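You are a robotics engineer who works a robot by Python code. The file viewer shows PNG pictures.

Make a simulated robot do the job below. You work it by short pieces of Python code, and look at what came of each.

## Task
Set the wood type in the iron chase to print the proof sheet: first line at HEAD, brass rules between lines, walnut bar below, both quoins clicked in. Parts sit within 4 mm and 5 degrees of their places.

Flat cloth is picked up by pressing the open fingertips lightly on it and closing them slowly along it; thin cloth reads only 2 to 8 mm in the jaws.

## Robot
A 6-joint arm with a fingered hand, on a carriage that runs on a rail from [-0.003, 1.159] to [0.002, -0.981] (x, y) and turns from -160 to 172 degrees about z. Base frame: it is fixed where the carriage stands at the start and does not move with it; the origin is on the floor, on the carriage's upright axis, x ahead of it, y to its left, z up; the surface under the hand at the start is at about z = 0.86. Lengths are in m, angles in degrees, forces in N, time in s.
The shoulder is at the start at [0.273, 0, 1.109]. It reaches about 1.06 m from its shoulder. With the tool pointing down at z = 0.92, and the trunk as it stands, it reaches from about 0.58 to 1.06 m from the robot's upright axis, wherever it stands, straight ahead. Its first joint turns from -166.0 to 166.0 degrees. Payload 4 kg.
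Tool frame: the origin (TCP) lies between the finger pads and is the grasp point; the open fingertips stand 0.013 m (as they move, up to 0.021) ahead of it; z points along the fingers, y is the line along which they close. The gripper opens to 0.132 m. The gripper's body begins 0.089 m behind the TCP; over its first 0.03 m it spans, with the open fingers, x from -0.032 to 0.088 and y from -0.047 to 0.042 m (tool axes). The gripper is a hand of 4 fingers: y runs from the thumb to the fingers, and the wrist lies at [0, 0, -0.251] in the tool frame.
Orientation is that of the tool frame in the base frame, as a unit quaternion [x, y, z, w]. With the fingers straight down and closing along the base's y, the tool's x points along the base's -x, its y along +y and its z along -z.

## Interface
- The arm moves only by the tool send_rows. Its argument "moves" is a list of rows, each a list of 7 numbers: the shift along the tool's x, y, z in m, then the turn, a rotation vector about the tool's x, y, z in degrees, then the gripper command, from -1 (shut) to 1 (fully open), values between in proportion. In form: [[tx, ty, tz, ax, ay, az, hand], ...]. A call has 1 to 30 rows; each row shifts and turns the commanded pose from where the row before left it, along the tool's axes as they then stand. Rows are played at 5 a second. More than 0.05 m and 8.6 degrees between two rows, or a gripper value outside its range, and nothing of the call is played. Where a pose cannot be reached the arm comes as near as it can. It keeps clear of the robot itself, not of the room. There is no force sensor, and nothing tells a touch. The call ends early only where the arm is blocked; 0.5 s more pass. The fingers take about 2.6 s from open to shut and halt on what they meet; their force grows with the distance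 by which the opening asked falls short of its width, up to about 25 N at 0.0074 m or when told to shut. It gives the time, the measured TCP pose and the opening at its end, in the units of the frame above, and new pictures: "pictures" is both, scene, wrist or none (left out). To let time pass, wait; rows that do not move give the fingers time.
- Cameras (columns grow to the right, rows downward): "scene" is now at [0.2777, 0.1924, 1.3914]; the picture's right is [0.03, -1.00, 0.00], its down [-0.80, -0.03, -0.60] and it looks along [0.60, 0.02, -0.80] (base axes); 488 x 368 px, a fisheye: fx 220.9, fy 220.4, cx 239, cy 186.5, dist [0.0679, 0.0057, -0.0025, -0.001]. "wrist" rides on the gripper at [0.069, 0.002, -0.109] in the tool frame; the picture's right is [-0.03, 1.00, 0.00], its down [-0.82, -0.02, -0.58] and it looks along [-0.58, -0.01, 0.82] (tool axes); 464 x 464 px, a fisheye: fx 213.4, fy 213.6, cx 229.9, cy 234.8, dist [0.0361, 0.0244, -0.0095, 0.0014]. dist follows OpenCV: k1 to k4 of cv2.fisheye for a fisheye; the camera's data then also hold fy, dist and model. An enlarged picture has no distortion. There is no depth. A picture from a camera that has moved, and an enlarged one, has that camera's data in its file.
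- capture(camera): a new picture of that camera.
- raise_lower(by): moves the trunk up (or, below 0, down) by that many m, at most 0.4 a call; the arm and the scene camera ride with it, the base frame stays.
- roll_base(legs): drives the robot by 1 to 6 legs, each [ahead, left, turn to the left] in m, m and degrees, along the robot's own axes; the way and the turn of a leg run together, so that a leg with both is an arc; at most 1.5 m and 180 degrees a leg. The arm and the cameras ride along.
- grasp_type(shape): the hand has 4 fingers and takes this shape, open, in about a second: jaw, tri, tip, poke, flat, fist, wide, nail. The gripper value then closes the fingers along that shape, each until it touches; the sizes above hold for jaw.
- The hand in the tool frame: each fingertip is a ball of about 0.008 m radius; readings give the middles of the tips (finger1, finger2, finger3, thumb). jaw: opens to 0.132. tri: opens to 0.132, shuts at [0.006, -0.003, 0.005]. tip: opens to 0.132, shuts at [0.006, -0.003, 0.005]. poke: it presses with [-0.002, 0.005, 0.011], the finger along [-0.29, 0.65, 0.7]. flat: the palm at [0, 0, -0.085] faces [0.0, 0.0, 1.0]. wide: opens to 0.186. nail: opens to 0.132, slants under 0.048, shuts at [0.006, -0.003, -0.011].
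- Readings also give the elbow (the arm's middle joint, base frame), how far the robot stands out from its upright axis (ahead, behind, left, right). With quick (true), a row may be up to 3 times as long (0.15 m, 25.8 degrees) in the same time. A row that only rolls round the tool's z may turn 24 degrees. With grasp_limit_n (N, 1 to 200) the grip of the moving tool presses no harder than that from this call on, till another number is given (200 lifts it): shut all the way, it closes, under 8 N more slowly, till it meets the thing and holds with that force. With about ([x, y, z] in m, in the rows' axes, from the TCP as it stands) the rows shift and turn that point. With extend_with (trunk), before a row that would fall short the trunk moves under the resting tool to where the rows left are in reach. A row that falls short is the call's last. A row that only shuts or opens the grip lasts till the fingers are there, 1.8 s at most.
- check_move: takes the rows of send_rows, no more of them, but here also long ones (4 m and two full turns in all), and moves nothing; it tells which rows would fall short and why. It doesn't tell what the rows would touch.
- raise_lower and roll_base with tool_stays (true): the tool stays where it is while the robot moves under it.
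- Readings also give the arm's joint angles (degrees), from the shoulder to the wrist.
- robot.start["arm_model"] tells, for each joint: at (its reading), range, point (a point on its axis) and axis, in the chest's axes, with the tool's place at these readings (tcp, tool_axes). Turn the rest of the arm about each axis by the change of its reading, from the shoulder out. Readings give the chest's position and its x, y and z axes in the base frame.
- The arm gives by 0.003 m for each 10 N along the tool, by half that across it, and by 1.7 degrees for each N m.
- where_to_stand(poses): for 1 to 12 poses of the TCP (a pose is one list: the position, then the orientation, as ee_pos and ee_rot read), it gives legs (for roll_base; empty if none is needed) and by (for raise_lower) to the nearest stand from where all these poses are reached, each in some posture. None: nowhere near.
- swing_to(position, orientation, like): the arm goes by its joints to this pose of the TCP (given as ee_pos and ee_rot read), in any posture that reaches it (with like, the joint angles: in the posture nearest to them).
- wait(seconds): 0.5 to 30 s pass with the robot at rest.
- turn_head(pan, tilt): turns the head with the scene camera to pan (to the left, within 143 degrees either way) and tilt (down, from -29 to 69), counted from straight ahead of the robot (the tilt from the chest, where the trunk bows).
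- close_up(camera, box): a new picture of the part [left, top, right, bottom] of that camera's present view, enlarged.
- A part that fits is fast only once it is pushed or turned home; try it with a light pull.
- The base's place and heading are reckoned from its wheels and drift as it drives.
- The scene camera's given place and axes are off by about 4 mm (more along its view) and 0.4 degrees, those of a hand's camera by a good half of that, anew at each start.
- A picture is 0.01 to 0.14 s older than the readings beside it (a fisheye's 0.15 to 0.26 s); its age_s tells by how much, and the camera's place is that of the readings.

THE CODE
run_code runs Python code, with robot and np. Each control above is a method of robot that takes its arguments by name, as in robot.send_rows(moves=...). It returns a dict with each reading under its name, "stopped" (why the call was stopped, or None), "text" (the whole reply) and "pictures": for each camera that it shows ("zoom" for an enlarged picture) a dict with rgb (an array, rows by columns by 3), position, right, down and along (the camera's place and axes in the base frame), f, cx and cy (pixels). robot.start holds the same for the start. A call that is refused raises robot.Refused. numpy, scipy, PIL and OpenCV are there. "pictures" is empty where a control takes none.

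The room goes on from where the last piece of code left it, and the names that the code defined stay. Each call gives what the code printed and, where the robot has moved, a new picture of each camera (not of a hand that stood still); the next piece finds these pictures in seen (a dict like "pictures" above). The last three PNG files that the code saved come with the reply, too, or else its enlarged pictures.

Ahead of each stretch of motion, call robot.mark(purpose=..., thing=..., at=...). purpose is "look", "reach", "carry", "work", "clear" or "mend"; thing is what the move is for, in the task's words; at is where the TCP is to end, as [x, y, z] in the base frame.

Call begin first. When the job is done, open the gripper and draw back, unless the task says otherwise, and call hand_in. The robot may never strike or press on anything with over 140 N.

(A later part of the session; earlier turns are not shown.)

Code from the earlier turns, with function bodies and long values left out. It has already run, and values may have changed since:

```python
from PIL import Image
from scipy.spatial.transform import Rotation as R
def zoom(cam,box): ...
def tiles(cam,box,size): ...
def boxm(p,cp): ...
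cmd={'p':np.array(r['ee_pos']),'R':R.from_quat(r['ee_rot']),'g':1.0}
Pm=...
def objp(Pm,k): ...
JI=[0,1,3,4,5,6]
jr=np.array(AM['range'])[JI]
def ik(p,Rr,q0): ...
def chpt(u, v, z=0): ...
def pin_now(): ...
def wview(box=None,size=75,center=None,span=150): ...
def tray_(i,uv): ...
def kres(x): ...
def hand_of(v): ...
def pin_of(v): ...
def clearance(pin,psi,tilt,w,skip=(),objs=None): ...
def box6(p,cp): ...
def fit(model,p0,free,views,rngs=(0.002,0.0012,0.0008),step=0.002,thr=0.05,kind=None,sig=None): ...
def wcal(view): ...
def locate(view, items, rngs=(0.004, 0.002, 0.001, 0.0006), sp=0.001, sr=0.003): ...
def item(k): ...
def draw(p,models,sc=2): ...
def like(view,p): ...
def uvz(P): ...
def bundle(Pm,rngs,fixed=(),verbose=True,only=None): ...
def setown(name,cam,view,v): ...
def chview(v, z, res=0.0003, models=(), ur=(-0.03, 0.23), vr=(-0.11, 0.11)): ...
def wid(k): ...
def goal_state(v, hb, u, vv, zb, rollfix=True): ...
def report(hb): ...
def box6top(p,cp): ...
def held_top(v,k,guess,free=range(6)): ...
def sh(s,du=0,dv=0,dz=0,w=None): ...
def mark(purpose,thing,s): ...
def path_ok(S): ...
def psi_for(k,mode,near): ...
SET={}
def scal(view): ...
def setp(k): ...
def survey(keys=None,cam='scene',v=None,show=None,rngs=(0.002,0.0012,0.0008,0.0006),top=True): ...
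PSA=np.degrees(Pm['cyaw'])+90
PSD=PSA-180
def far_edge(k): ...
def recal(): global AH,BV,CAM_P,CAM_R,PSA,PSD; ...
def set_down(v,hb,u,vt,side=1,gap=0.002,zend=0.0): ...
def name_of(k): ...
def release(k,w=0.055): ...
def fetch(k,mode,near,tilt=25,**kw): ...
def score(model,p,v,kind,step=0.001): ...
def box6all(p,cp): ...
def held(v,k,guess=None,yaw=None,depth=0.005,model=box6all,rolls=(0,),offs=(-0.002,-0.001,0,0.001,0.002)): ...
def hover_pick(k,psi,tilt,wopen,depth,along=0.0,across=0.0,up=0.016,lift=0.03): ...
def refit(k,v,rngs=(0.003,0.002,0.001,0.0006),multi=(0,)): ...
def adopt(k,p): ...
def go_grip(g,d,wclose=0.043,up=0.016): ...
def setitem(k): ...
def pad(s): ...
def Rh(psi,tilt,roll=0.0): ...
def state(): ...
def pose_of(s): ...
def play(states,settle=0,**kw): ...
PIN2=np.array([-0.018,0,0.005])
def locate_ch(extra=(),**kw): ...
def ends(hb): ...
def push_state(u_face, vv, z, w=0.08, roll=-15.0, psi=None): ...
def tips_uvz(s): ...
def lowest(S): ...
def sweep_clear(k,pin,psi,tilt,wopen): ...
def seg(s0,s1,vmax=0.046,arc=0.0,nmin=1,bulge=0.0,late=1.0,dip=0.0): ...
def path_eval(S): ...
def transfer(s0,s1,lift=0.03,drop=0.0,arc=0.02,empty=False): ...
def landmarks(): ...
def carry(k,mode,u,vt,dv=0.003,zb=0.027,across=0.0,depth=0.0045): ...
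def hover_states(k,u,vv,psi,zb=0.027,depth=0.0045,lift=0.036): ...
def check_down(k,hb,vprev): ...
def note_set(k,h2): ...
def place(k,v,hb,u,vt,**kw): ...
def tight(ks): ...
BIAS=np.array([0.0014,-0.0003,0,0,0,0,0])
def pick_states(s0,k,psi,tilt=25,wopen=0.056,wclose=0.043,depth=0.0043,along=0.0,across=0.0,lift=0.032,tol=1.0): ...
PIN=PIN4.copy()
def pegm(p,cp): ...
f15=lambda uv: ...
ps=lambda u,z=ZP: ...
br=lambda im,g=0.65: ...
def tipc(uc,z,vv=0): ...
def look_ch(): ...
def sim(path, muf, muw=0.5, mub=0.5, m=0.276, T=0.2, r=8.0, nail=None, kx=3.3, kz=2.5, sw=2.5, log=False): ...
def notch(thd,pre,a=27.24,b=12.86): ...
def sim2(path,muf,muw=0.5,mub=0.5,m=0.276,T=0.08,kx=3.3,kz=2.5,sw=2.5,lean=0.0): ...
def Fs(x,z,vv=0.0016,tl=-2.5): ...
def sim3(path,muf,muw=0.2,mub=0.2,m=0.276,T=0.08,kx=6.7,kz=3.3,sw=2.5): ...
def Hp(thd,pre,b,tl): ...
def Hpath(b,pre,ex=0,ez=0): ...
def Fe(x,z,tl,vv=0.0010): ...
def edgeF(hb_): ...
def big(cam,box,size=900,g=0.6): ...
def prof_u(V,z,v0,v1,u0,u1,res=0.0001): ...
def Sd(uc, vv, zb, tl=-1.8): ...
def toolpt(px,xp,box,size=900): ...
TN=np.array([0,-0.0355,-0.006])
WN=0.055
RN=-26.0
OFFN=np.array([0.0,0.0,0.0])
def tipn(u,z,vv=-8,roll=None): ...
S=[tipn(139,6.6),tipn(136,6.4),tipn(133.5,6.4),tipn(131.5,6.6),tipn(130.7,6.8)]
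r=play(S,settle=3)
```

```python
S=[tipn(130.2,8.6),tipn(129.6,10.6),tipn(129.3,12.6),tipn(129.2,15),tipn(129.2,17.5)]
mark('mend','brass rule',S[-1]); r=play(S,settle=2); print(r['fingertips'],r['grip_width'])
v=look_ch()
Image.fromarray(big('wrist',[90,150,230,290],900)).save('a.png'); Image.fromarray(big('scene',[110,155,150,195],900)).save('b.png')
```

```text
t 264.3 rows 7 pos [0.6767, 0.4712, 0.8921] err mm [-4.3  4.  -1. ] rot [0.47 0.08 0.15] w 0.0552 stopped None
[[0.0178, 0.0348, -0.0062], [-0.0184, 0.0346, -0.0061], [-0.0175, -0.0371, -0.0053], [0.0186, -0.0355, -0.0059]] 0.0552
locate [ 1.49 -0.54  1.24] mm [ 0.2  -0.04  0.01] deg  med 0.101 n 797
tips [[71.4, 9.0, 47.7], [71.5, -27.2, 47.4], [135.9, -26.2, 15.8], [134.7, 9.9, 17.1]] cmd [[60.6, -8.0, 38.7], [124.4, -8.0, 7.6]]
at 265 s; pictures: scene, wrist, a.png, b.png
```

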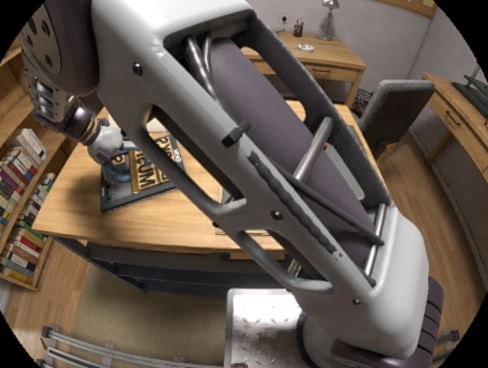

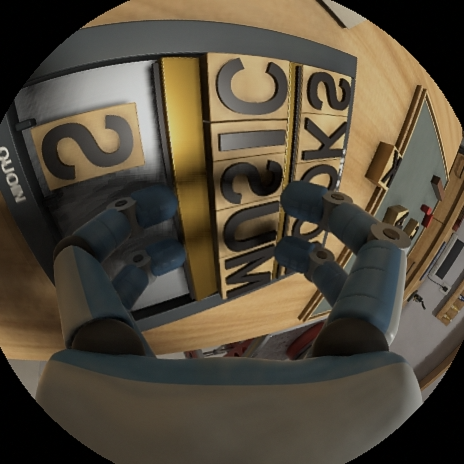

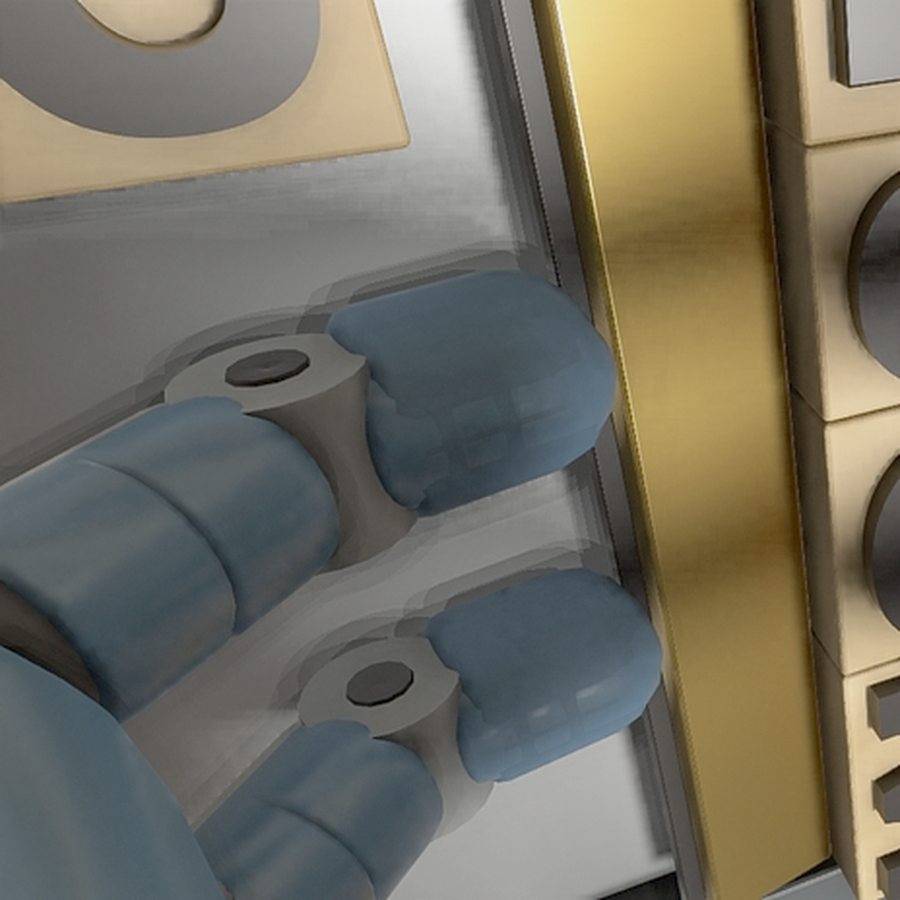

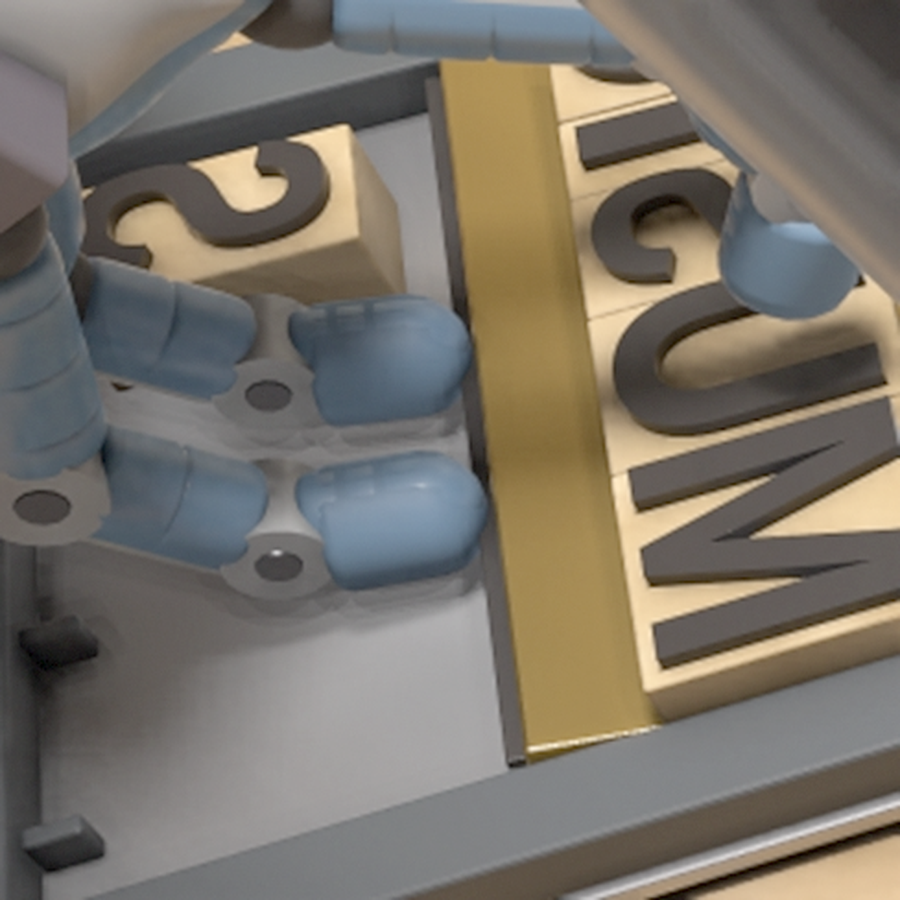

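```python
S=[tipn(u,z) for u,z in((129.7,19.3),(129.6,21.2),(128.9,23.2),(127.6,25),(125.8,26.5),(123.6,27.7),(121.2,28.4),(119,28.6),(117.4,28.6))]
mark('mend','brass rule',S[-1]); r=play(S,settle=3); print(r['fingertips'],r['grip_width'])
v=look_ch()
Image.fromarray(big('wrist',[90,40,330,320],900)).save('a.png'); Image.fromarray(big('scene',[110,145,160,195],900)).save('b.png')
```

```text
t 268.1 rows 12 pos [0.684, 0.4594, 0.9043] err mm [-1.8  3.   0.1] rot [0.36 0.04 0.04] w 0.0551 stopped None
[[0.0178, 0.0348, -0.0062], [-0.0184, 0.0346, -0.0061], [-0.0175, -0.0371, -0.0053], [0.0187, -0.0369, -0.0071]] 0.0551
locate [ 1.14  1.02 -0.67] mm [ 0.09 -0.08  0.07] deg  med 0.082 n 888
tips [[57.4, 10.1, 59.9], [57.5, -26.1, 59.7], [121.8, -25.2, 28.0], [122.5, 11.0, 29.8]] cmd [[48.8, -8.0, 49.8], [112.6, -8.0, 18.7]]
at 268 s; pictures: scene, wrist, a.png, b.png
```

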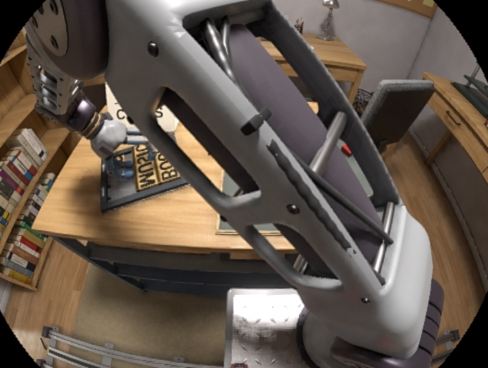

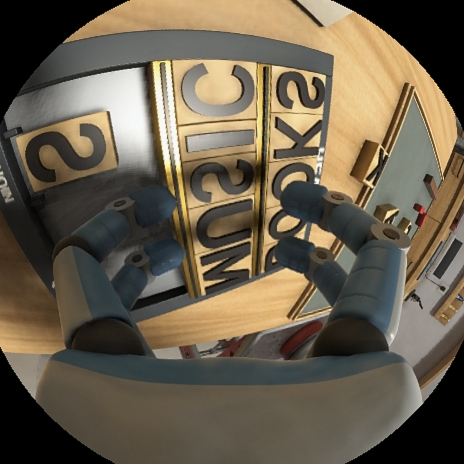

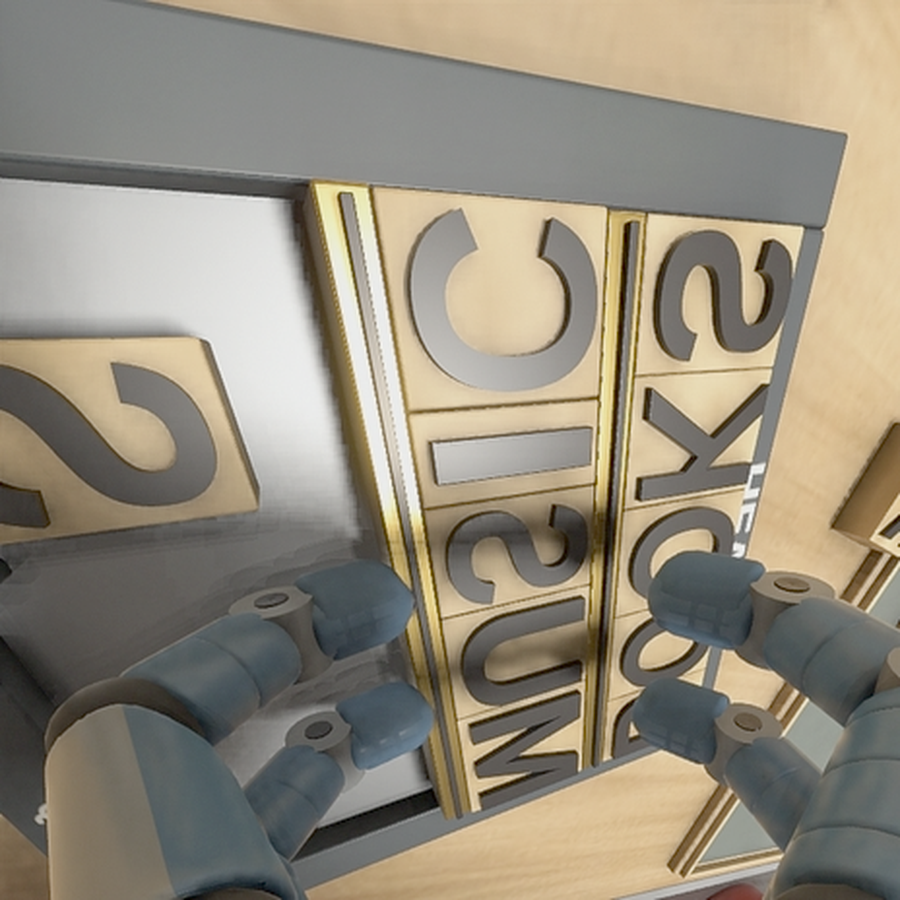

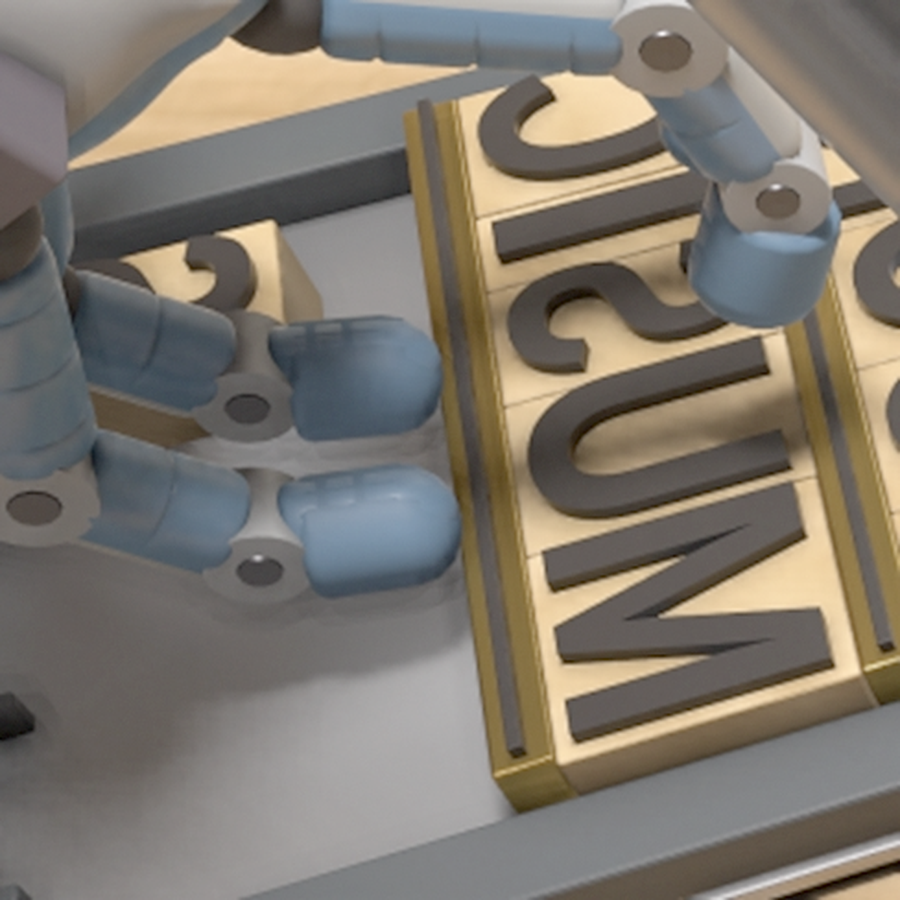

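```python
s0=state(); s1=np.array([*chpt(0.085,-0.02,0.085),PSD+4,4,0.066,-12])
S=[tipn(120.5,28.8),tipn(124,31),tipn(125,38)]; S+=seg(S[-1],s1); assert path_ok(S)
mark('clear','brass rule',s1); play(S)
r=robot.grasp_type(shape='jaw'); last=r; cmd.update(wmax=0.132,w=0.132,g=1.0); print(r['fingertips'])
p_,R_=cmd['p'],cmd['R']; PIN=PIN2.copy()
VS=scal(tiles('scene',[95,130,195,215],42)); SET['R2']=(0.1113,0.0,0.0)
survey(['B','S3','R1','M','C2','R2','S2'],v=VS,show='a.png')
for k,mode,near in(('E','a',-132),('K2','a',89),('A','d',18),('C1','d',-107)):
    x,y,a,l,wd,z0,h=objp(Pm,k); psi=psi_for(k,mode,near); print(k,round(psi,1),[sweep_clear(k,[x,y,z0+h-0.0043],psi,t,0.056) for t in(25,31)])
```

```text
joint margins [105.  75.  56. 142.  40.  37.] max step 7.0 min |j6| None end [-56.  31.  91. -14.  61. 126.]
t 269.6 rows 5 pos [0.6711, 0.4531, 0.9542] err mm [-2.1 -1.2 -1.1] rot [ 0.01 -0.01 -0.02] w 0.0641 stopped None
[[0.0177, 0.0738, 0.0058], [-0.0175, 0.0742, 0.0055], [-0.0183, -0.0741, 0.0052], [0.0186, -0.0727, 0.0053]]
B   u 24.3 (0.3..48.2) v -67.58 (-83.79..-51.37) yaw 0.10 med 0.04 [19 18 29 18]
S3  u 24.2 (0.3..48.2) v 67.68 (53.02..82.34) yaw 0.10 med 0.06 [13 16 12 16]
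R1  u 54.0 (49.0..58.9) v -0.39 (-83.31..82.53) yaw -0.05 med 0.11 [107   3 107   2]
M   u 82.4 (58.5..106.3) v -60.97 (-83.98..-37.97) yaw 0.14 med 0.06 [ 3 27 29 27]
C2  u 82.4 (58.5..106.3) v 66.13 (49.19..83.07) yaw 0.13 med 0.07 [22 19 29 19]
R2  u 110.9 (105.9..115.8) v 0.36 (-82.56..83.28) yaw -0.00 med 0.12 [102   3 107   3]
S2  u 163.9 (140.0..187.9) v 47.49 (32.83..62.15) yaw 0.04 med 0.05 [14  0 21 16]
E -132.5 [{'C1': -1.1, 'idle:C1': 0.6}, {'C1': 2.3}]
K2 89.4 [{}, {}]
A 17.6 [{}, {}]
C1 -106.9 [{'E': -5.5}, {'E': -5.4}]
at 270 s; pictures: scene, wrist, a.png
```

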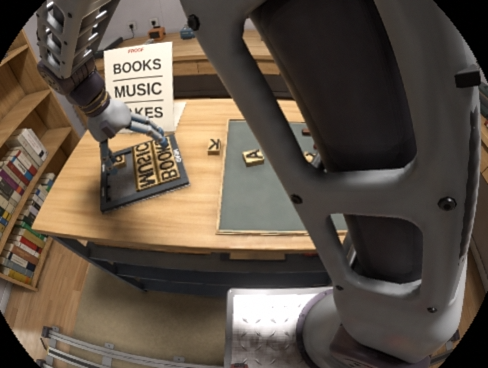

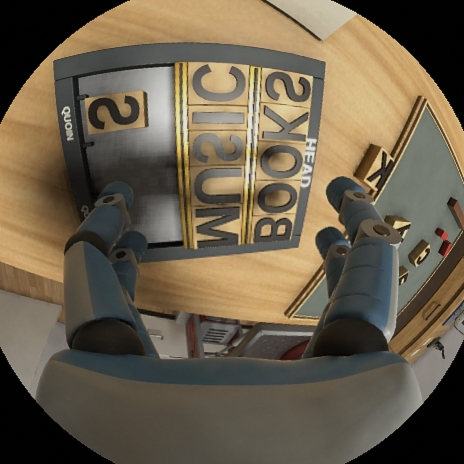

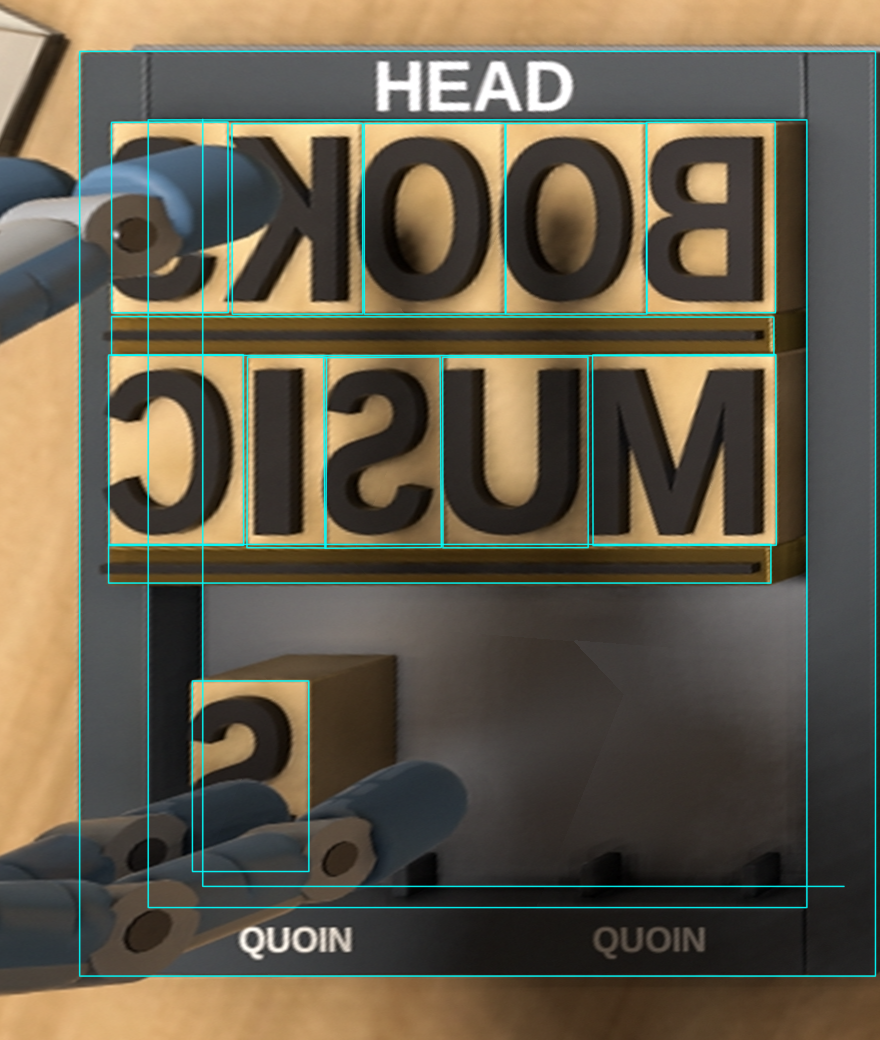

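```python
SET.update({'B':(0.02428,-0.06758,0.0018),'O1':(0.02427,-0.03393,0.0),'O2':(0.02426,0.00146,0.0013),'K1':(0.02427,0.03578,0.0023),'S3':(0.02426,0.0679,0.003),'R1':(0.0531,-0.0003,0.0004)})
S,g=pick_states(state(),'E',psi_for('E','a',-132),tilt=33,wopen=0.056,lift=0.0); print(len(S),path_ok(S),[round((lowest([s])-Pm['ztray'])*1000) for s in S],[round(s[5]*1000) for s in S])
```

```text
E clearance {'C1': 3.2}
path (0, 1, 0)
joint margins [109.  80.  -4.  83.  56.  47.] max step 38.6 min |j6| None end [ 12.   6. 151.  81.  28. -45.]
18 False [74, 78, 80, 81, 80, 78, 75, 70, 63, 56, 47, 36, 23, 15, 15, 15, 15, 15] [129, 122, 114, 106, 98, 90, 82, 74, 66, 59, 56, 56, 56, 56, 56, 49, 43, 43]
at 270 s; pictures: none, as the robot has not moved
```

```python
x,y,a,l,wd,z0,h=objp(Pm,'E')
for mode,near in(('d',47),('d',-312),('a',-132)):
    for t in(22,25,28):
        for ac in(0,0.004,-0.004):
            psi=psi_for('E',mode,near); pin=[x-ac*np.sin(a),y+ac*np.cos(a),z0+h-0.0043]
            g=np.array([*pin,psi,t,0.056,0]); S=seg(state(),sh(g,dz=0.03))+[g]
            print(mode,round(psi),t,ac,sweep_clear('E',pin,psi,t,0.055),np.round(path_eval(S),1),len(S))
print(jr)
```

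```text
d 47 22 0 {'C1': -1.3} [ 18.8  15.8 494.4] 27
d 47 22 0.004 {'C1': 0.6} [ 18.2  15.9 495.6] 27
d 47 22 -0.004 {'C1': -2.6} [ 19.3  15.8 493.3] 27
d 47 25 0 {'C1': -1.6} [ 20.3  16.5 503.6] 27
d 47 25 0.004 {'C1': 0.1} [ 19.8  16.5 504.8] 27
d 47 25 -0.004 {'C1': -2.9} [ 20.9  16.4 502.5] 27
d 47 28 0 {'C1': -1.9} [ 20.6  16.3 514.2] 28
d 47 28 0.004 {'C1': -0.4} [ 20.3  16.4 515.1] 28
d 47 28 -0.004 {'C1': -3.2} [ 20.9  16.3 513.2] 28
d -313 22 0 {'C1': -1.3} [-75.    7.  246.4] 22
d -313 22 0.004 {'C1': 0.6} [-74.8   7.  247.5] 22
d -313 22 -0.004 {'C1': -2.6} [-75.1   7.  245.4] 22
d -313 25 0 {'C1': -1.6} [-76.4   7.3 249.4] 22
d -313 25 0.004 {'C1': 0.1} [-76.3   7.3 250.4] 22
d -313 25 -0.004 {'C1': -2.9} [-76.5   7.3 248.5] 22
d -313 28 0 {'C1': -1.9} [-77.6   7.5 253.5] 22
d -313 28 0.004 {'C1': -0.4} [-77.5   7.5 254.4] 22
d -313 28 -0.004 {'C1': -3.2} [-77.7   7.5 252.6] 22
a -133 22 0 {'C1': -2.7, 'idle:C1': -0.8} [  0.5  26.3 404.4] 12
a -133 22 0.004 {'C1': -1.8, 'idle:C1': 0.3} [2.000e-01 2.650e+01 4.069e+02] 12
a -133 22 -0.004 {'C1': -2.6, 'idle:C1': -1.1} [  0.9  26.1 402. ] 12
a -133 25 0 {'C1': -0.9, 'idle:C1': 0.6} [ -0.8  29.8 435.1] 12
a -133 25 0.004 {'C1': -0.2, 'idle:C1': 1.8} [ -1.2  29.9 437.4] 12
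a -133 25 -0.004 {'C1': -1.1, 'idle:C1': 0.4} [ -0.5  29.7 432.9] 12
a -133 28 0 {'C1': 0.8, 'idle:C1': 1.9} [ -2.2  33.2 465. ] 12
a -133 28 0.004 {'C1': 1.5} [ -2.5  33.5 467. ] 12
a -133 28 -0.004 {'C1': 0.4, 'idle:C1': 1.6} [ -1.8  32.9 462.9] 12
[[-164.  164.]
 [ -84.  118.]
 [   2.  147.]
 [-164.  164.]
 [-115.  115.]
 [-172.  172.]]
at 270 s; pictures: none, as the robot has not moved
```

```python
psi=psi_for('E','d',47); ac=0.0065; al=0.0012
pin=[x+al*np.cos(a)-ac*np.sin(a),y+al*np.sin(a)+ac*np.cos(a),z0+h-0.004]; print(sweep_clear('E',pin,psi,24,0.055))
g=hover_pick('E',psi,24,0.055,0.004,along=al,across=ac,up=0.018,lift=0.0)
V=wview([10,20,464,360],size=80); v=locate(V,[item('E'),item('C1'),item('A')],rngs=(0.003,0.002,0.001,0.0006),sp=0.001)
d=pin_of(v)-pin_now(); print('pin-cmd',(d*1000).round(2),last['fingertips'])
z=like(v,zoom('wrist',[100,100,360,360])); Image.fromarray(br(draw(z,[(boxm,objp(Pm,k)) for k in('E','C1')],1.8))).save('a.png')
```

```text
{'C1': 2.6}
path (0, 1, 0)
joint margins [108.  89.  20. 142.  52.  49.] max step 16.0 min |j6| None end [ -14.   15.  127.  -15.   58. -113.]
t 276.6 rows 32 pos [0.6325, 0.0222, 0.9111] err mm [-1.3 -0.6 -1.6] rot [-0.04  0.08  0.17] w 0.0551 stopped None
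t 277.1 rows 32 pos [0.6325, 0.0222, 0.9112] err mm [-1.3 -0.6 -1.5] rot [-0.    0.21  0.03] w 0.055 stopped None
locate [ 0.11  1.09 -0.71] mm [0.05 0.05 0.08] deg  med 0.04 n 149
pin-cmd [-1.01  1.26 -1.55] [[0.0178, 0.0347, 0.0048], [-0.018, 0.0358, 0.0048], [-0.0183, -0.0352, 0.0047], [0.0182, -0.0349, 0.0042]]
at 277 s; pictures: scene, wrist, a.png
```

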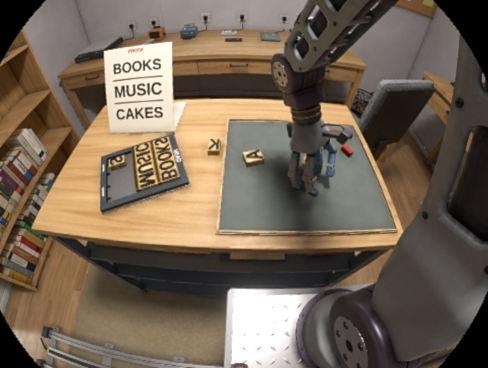

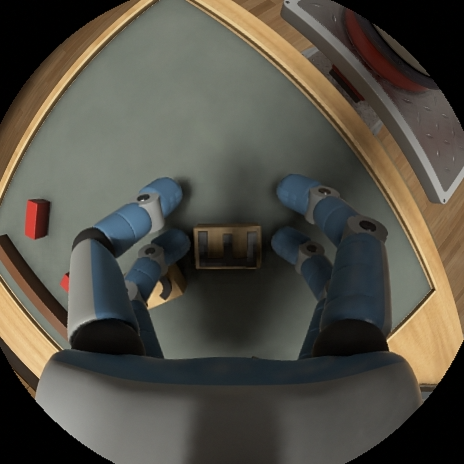

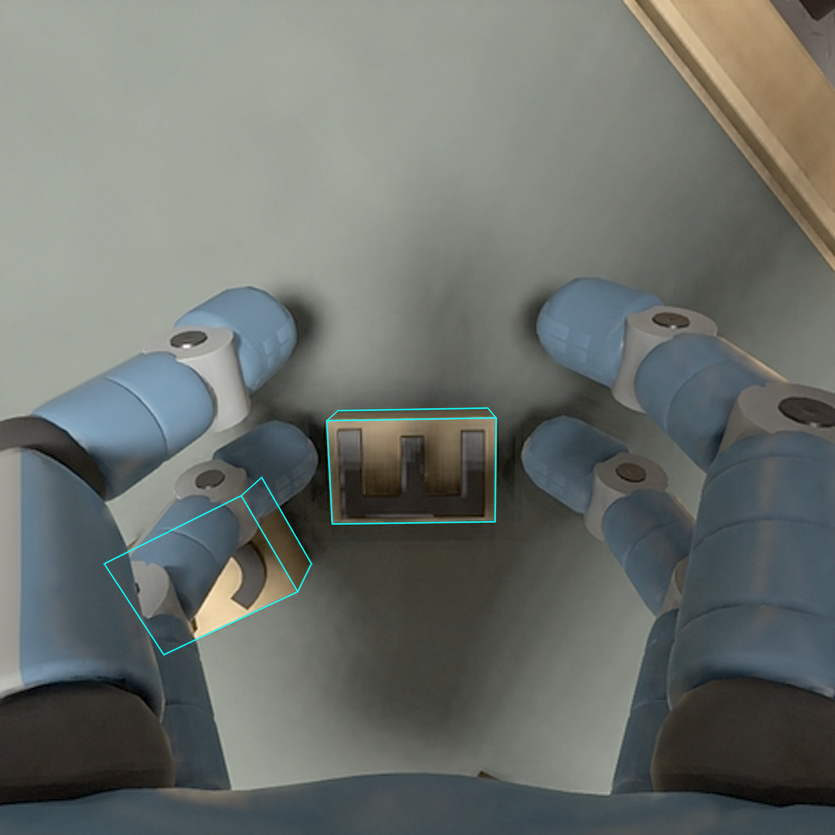

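```python
d2=d.copy(); d2[2]=-0.0006
go_grip(g,d2,up=0.018)
v,hb=carry('E','d',0.161,0.0145,dv=0.0,across=0.0065,depth=0.004)
print(wid('S2'),wid('E'),wid('K2'),wid('A'),wid('C1'))
```

```text
t 279.3 rows 6 pos [0.6353, 0.0221, 0.8933] err mm [ 0.5  0.6 -2. ] rot [-0.09  0.2   0.2 ] w 0.043 stopped None
active pair 45.8 idle 41.7
path (0, 1, 0)
joint margins [104.  85.  19. 129.  47.  28.] max step 20.6 min |j6| None end [-60.  33.  95. -25.  34. 144.]
t 285.8 rows 35 pos [0.6937, 0.5444, 0.9215] err mm [-0.2 -1.  -0.1] rot [0.06 0.18 0.08] w 0.0428 stopped None
t 286.9 rows 35 pos [0.6934, 0.5446, 0.9193] err mm [-0.5 -0.8 -0.8] rot [0.06 0.18 0.08] w 0.0433 stopped None
locate [ 1.51  1.08 -0.25] mm [-0.17 -0.08  0.02] deg  med 0.12 n 780
held E top-pin (along, across, up) mm [-0.1  -7.08  4.49] yaw-hand 0.16 roll,pitch [4.76 0.34] med 0.026 score 184 [27 17 29 17 29  0  0  0 10 10]
bottom u,v,z [160.96  15.08  27.24] sides -0.36 30.52 yaw 0.2 roll 4.76
pin-cmd [-0.23 -0.48 -0.32]
0.02932002310126568 0.030878291126946077 0.03283891204029028 0.03846604907836477 0.03387838297902491
at 287 s; pictures: scene, wrist, b.png
```

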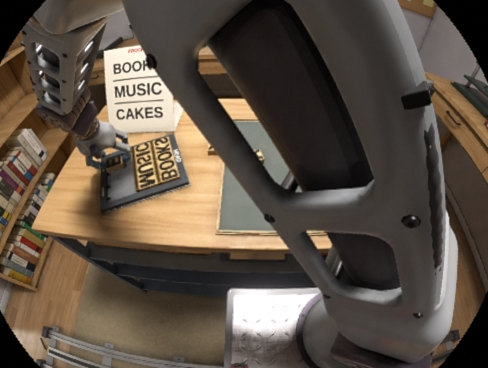

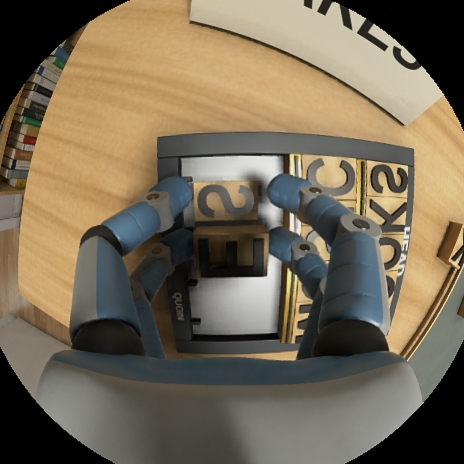

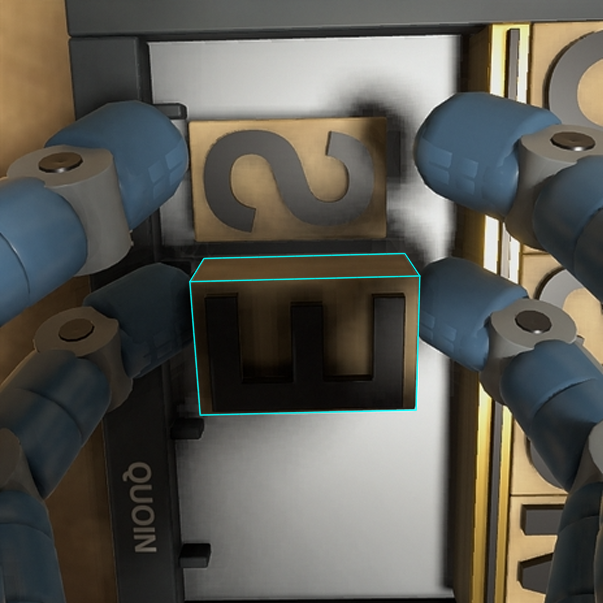

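```python
def flat(v,hb):
    p=pin_of(v); M=R.from_euler('ZYX',[hb[3],hb[5],hb[4]]); h2=hb.copy(); h2[:3]=p+R.from_euler('z',hb[3]).apply(M.inv().apply(hb[:3]-p)); h2[4]=h2[5]=0; return h2
hf=flat(v,hb); report(hf)
WF=Pm['cW']/2
def tightF(ks): return WF-sum(wid(k) for k in ks[:-1])-wid(ks[-1])/2
vt=tightF(['S2','E']); UR=0.162; print(vt)
S=[goal_state(v,hf,UR,vv,zb,False) for vv,zb in((0.0138,0.021),(0.0138,0.012),(0.0142,0.0055),(0.0165,0.0032),(0.022,0.003),(0.029,0.003),(0.035,0.002),(vt-0.001,0.001),(vt+0.0002,0.0004))]
assert path_ok(S); mark('carry','wood type E',S[-1]); play(S,settle=3)
v2,h2=check_down('E',hf,v)
VS=scal(tiles('scene',[95,130,195,215],42))
z=like(v2,zoom('wrist',[130,110,330,310])); Image.fromarray(br(draw(z,[(box6top,h2)],1.8))).save('a.png')
```

```text
bottom u,v,z [160.87  13.83  27.74] sides -1.61 29.27 yaw 0.2 roll 0.0
0.0392899974511644
joint margins [104.  80.  51. 137.  81.  25.] max step 1.2 min |j6| None end [-58.  38.  92. -25.  33. 144.]
t 289.4 rows 12 pos [0.715, 0.556, 0.8931] err mm [-1.9 -0.8  0.3] rot [-0.21  0.37  0.22] w 0.0427 stopped None
locate [1.35 0.09 0.93] mm [-0.13 -0.02 -0.  ] deg  med 0.105 n 557
carried: bottom u,v,z [162.9   38.14   2.1 ] sides 22.7 53.58 yaw 0.22 roll -0.24
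held E top-pin (along, across, up) mm [-0.04 -5.99  4.73] yaw-hand -0.13 roll,pitch [1.73 0.31] med 0.017 score 130 [29 17 29 17]
seen:    bottom u,v,z [162.92  39.5    1.76] sides 24.06 54.94 yaw -0.06 roll 1.73
pin-cmd [ 0.66 -1.77  1.36]
at 289 s; pictures: scene, wrist, a.png
```

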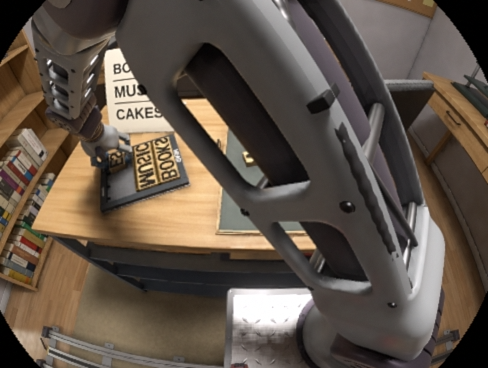

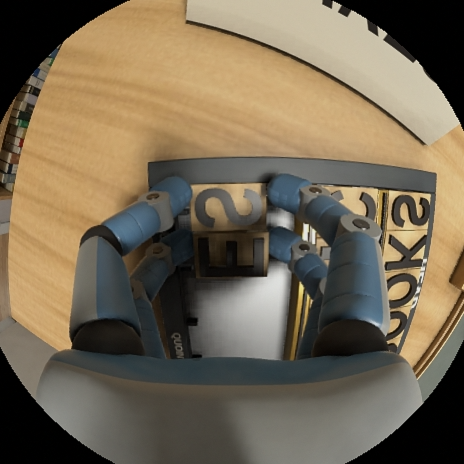

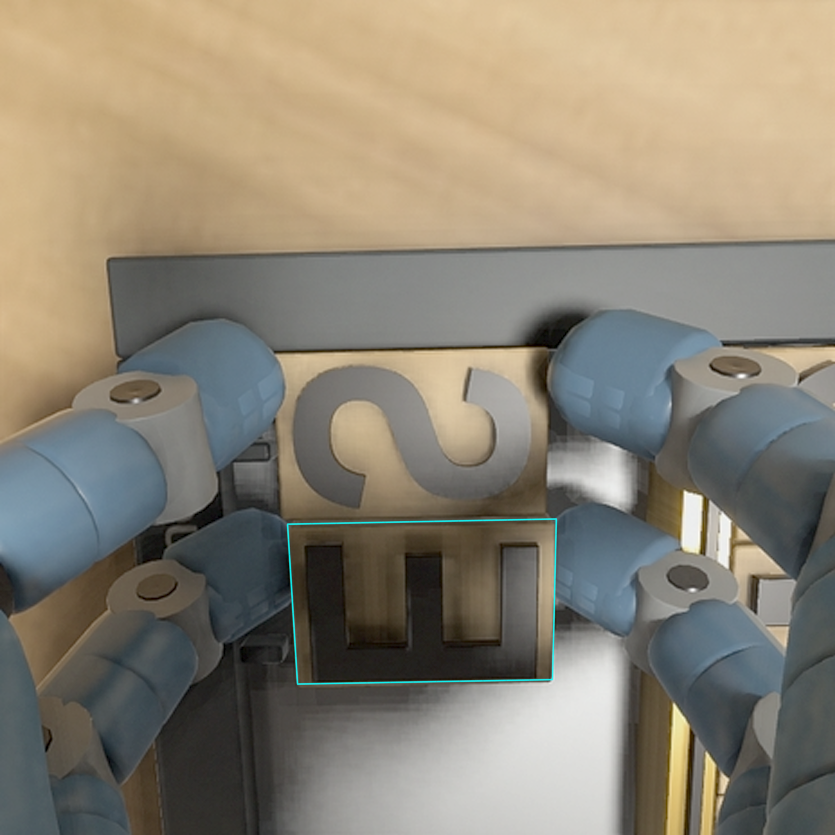

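```python
SET['S2']=(0.164,WF-wid('S2')/2,0); note_set('E',h2)
def rel(k,w=0.053,du=-0.0008):
    s=sh(state(),du=du,w=w); mark('clear',name_of(k),sh(s,dz=0.03)); play([s,s]); return s
s_=sh(state(),du=-0.0008,w=0.053)
x,y,a,l,wd,z0,h=objp(Pm,'K2'); psi=psi_for('K2','d',-91)
g=np.array([x,y,z0+h-0.0043,psi,25,0.056,0])+BIAS; S=transfer(s_,g,lift=0.034,drop=0.040,empty=True); c=g.copy(); c[5]=0.043; m=g.copy(); m[5]=0.049
S=S+[g,m,c,c]; print([round((lowest([s])-Pm['czb'])*1000) for s in S]); assert path_ok(S)
rel('E'); mark('reach','wood type K',g); r=play(S); ft=np.array(r['fingertips']); print('active pair',round((ft[1,1]-ft[2,1]-0.016)*1000,1),'idle',round((ft[0,1]-ft[3,1]-0.016)*1000,1))
VS=scal(tiles('scene',[95,130,195,215],42)); survey(['S2','E','R2'],v=VS,show='a.png')
```

```text
path (0, 1, 12)
[24, 41, 57, 62, 66, 68, 69, 69, 67, 65, 61, 55, 48, 34, 18, 8, 8, 8, 8, 8]
joint margins [106.  81.  35. 124.  73.  29.] max step 18.6 min |j6| None end [-22.  28. 112.  40.  37. -10.]
t 290.7 rows 2 pos [0.7155, 0.5559, 0.8934] err mm [-1.7 -0.2  0.6] rot [-0.29  0.22  0.21] w 0.0515 stopped None
t 295.6 rows 20 pos [0.7744, 0.2912, 0.8853] err mm [-1.  -0.4 -0.4] rot [-0.01  0.16 -0.06] w 0.0412 stopped None
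active pair 45.5 idle 41.9
S2  u 163.7 (139.8..187.7) v 69.07 (54.41..83.73) yaw -0.18 med 0.03 [15 16 29 16]
E   u 162.1 (138.2..186.0) v 39.20 (23.76..54.64) yaw -0.52 med 0.03 [29 17  0 17]
R2  u 111.3 (106.4..116.2) v 0.29 (-82.63..83.20) yaw -0.03 med 0.08 [107   3 105   2]
at 296 s; pictures: scene, wrist, a.png
```

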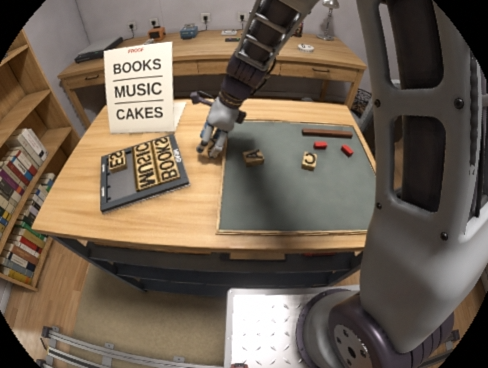

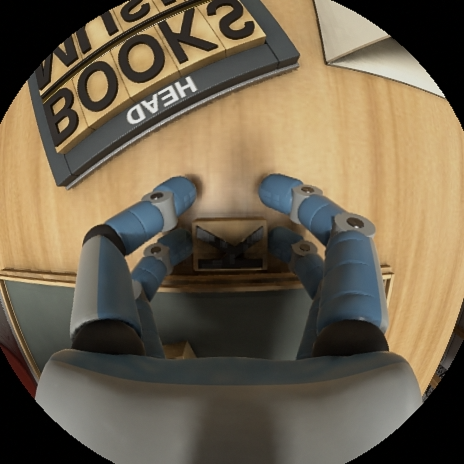

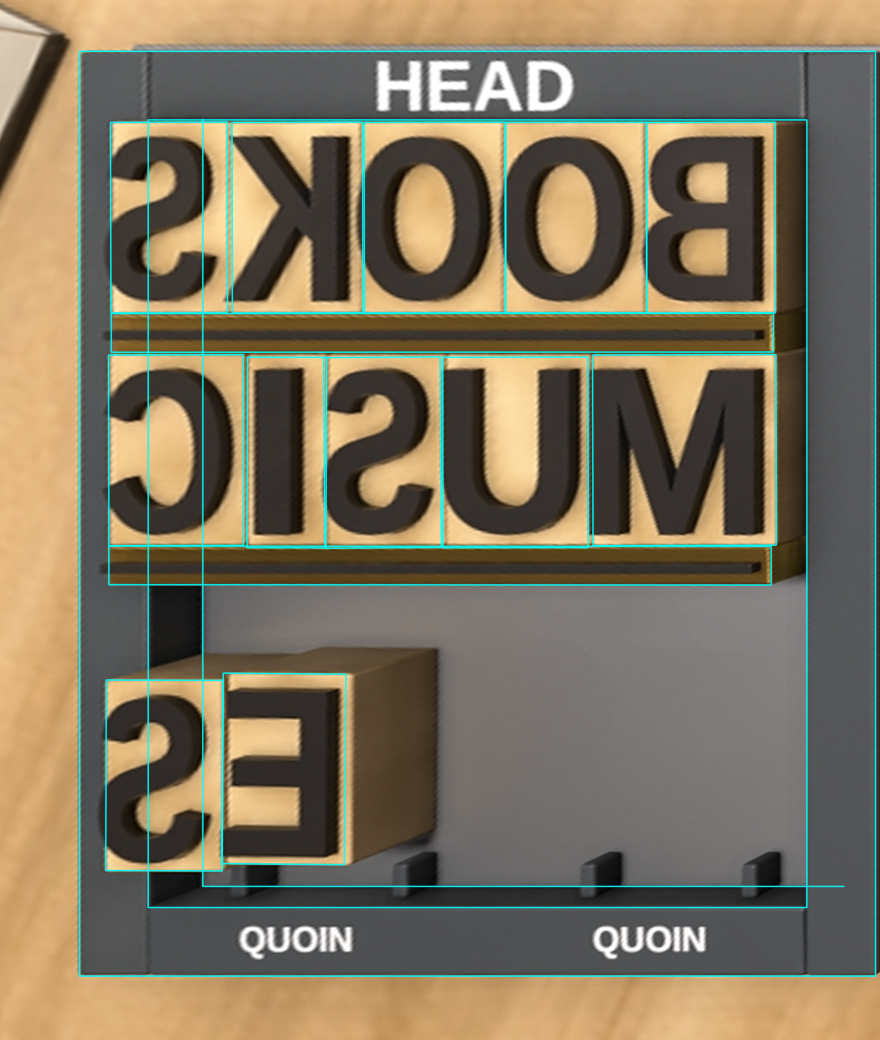

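```python
vt=tightF(['S2','E','K2']); print(vt)
v,hb=carry('K2','d',0.162,vt,dv=-0.003)
d=hb[:3]-pin_of(v); assert np.linalg.norm(d[:2])<0.004 and 0.001<d[2]<0.009 and abs(hb[4])<0.07
S=set_down(v,hb,0.1612,vt,side=-1,zend=0.0005); S[-1][2]+=0.0005
play(S,settle=3); v2,h2=check_down('K2',hb,v); note_set('K2',h2)
z=like(v2,zoom('wrist',[130,130,330,330])); Image.fromarray(br(draw(z,[(box6top,h2)],1.8))).save('a.png')
```

```text
0.007431395867546216
path (0, 1, 0)
joint margins [103.  86.  34. 125.  75.  23.] max step 24.6 min |j6| None end [-61.  32.  99. -28.  32. 149.]
t 299.6 rows 19 pos [0.6749, 0.538, 0.9201] err mm [-3.2 -1.6  0.2] rot [-0.09  0.18  0.33] w 0.042 stopped None
locate [0.56 0.53 0.27] mm [-0.18 -0.07 -0.01] deg  med 0.108 n 671
held K2 top-pin (along, across, up) mm [-0.02 -0.92  4.5 ] yaw-hand 0.21 roll,pitch [ 0.71 -0.14] med 0.033 score 168 [29 19 29 19 29  0  0  0 10 10]
bottom u,v,z [161.7    1.59  27.08] sides -14.83 18.01 yaw 0.62 roll 0.71
pin-cmd [-0.26 -2.16  0.08]
t 301.8 rows 9 pos [0.6809, 0.5419, 0.8946] err mm [-2.8  0.6  0.8] rot [-0.21  0.09 -0.05] w 0.0417 stopped None
locate [0.22 0.12 0.08] mm [0.08 0.07 0.01] deg  med 0.119 n 688
carried: bottom u,v,z [161.5    7.37   2.25] sides -9.05 23.79 yaw -0.37 roll 0.6
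held K2 top-pin (along, across, up) mm [-0.6  -1.3   4.62] yaw-hand 0.59 roll,pitch [0.17 0.11] med 0.031 score 123 [29 19 29 19]
seen:    bottom u,v,z [162.18   6.83   2.37] sides -9.59 23.25 yaw 0.0 roll 0.17
pin-cmd [ 0.05 -2.2   1.33]
at 302 s; pictures: scene, wrist, b.png, a.png
```

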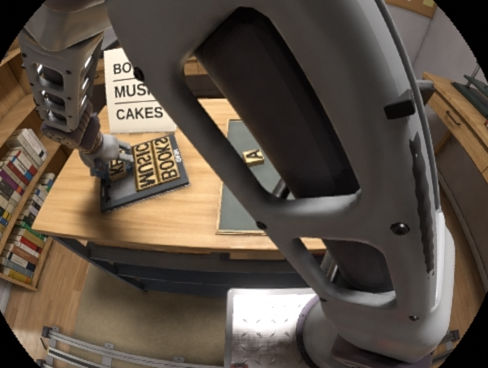

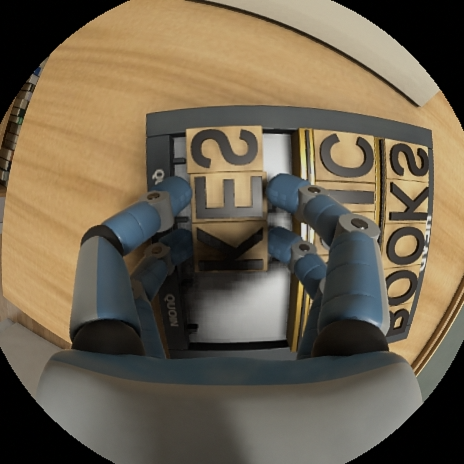

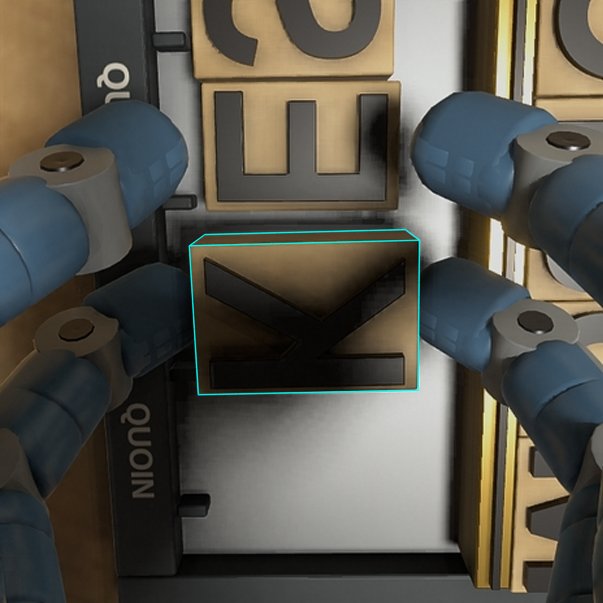

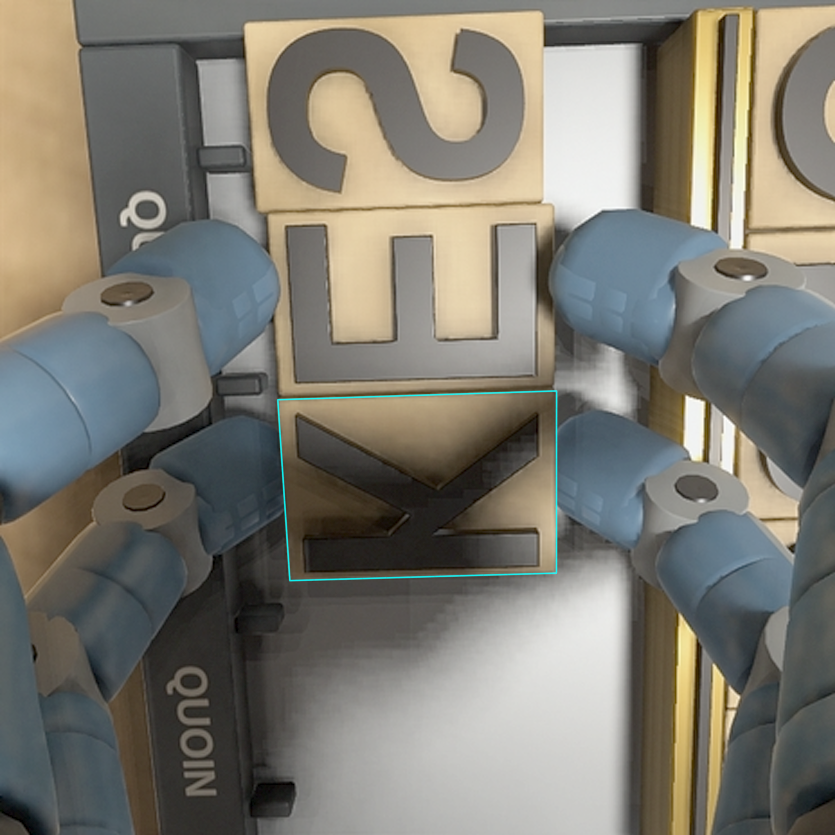

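```python
s_=sh(state(),du=-0.0003,w=0.053)
VS=scal(tiles('scene',[236,140,272,176],36))
try: p=refit('A',VS)
except Exception as e: print(e)
for mode,near in(('a',-162),('d',18)):
    S,g=pick_states(s_,'A',psi_for('A',mode,near),tilt=25,lift=0.034); print(mode,len(S),path_ok(S))
```

```text
A moved [-0.05 -0.09] -0.11 med 0.04 n 116 score 189
A clearance {}
path (0, 1, 0)
joint margins [103.  85.  11. 134.  82.  21.] max step 9.0 min |j6| None end [-23.  13. 136. -20.   6. 114.]
a 19 True
A clearance {}
path (0, 1, 12)
joint margins [103.  85.  39. 134.  42.  21.] max step 17.1 min |j6| None end [-21.  31. 104.   2.  69. -87.]
d 32 True
at 302 s; pictures: 3327_zoom.png, 3328_zoom.png, 3329_zoom.png
```

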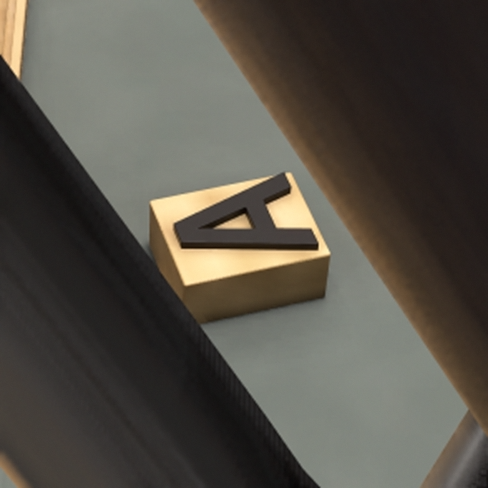

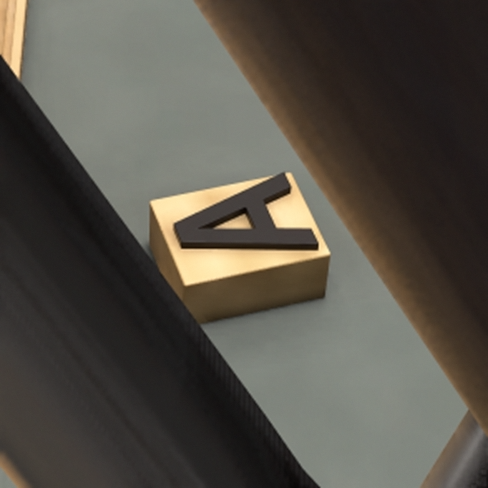

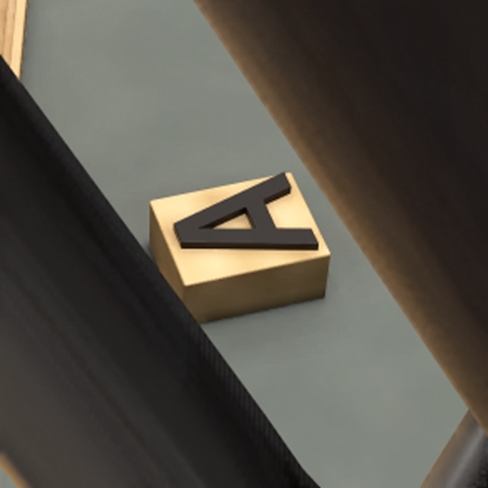

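```python
S,g=pick_states(s_,'A',psi_for('A','a',-162),tilt=25,lift=0.034)
vt=0.0068-wid('K2')/2-wid('A')/2
gg=np.array([*chpt(0.162,vt-0.003,0.027+0.0155),PSA,25,0.043,0])
for kw in(dict(),dict(bulge=0.05),dict(dip=10),dict(bulge=0.05,dip=10)):
    C=[sh(S[-1],dz=0.009),sh(S[-1],dz=0.027)]+seg(sh(S[-1],dz=0.036),sh(gg,dz=0.01),arc=0.015,**kw)+[gg]
    q=np.array(last['joint angles'])[JI]; Q=[]
    for s in S+C:
        p,Rr,_=pose_of(s); q,e=ik(p,Rr,q); Q.append(q)
    Q=np.array(Q); print(kw,len(C),np.round(path_eval(S+C),1),np.abs(Q[:,4]).min().round(1),np.abs(np.diff(Q,axis=0)).max(0).round(0))
```

```text
A clearance {}
path (0, 1, 0)
{} 27 [ 10.8  18.7 709.1] 6.4 [ 6.  4.  6. 12.  4. 19.]
{'bulge': 0.05} 27 [ 10.8  17.9 703.5] 6.4 [ 6.  4.  6. 11.  4. 18.]
{'dip': 10} 27 [ 10.8  14.9 673.4] 6.4 [ 6.  4.  6. 10.  5. 15.]
{'bulge': 0.05, 'dip': 10} 27 [ 10.8  14.7 670.3] 6.4 [ 6.  4.  6.  9.  4. 15.]
at 302 s; pictures: none, as the robot has not moved
```

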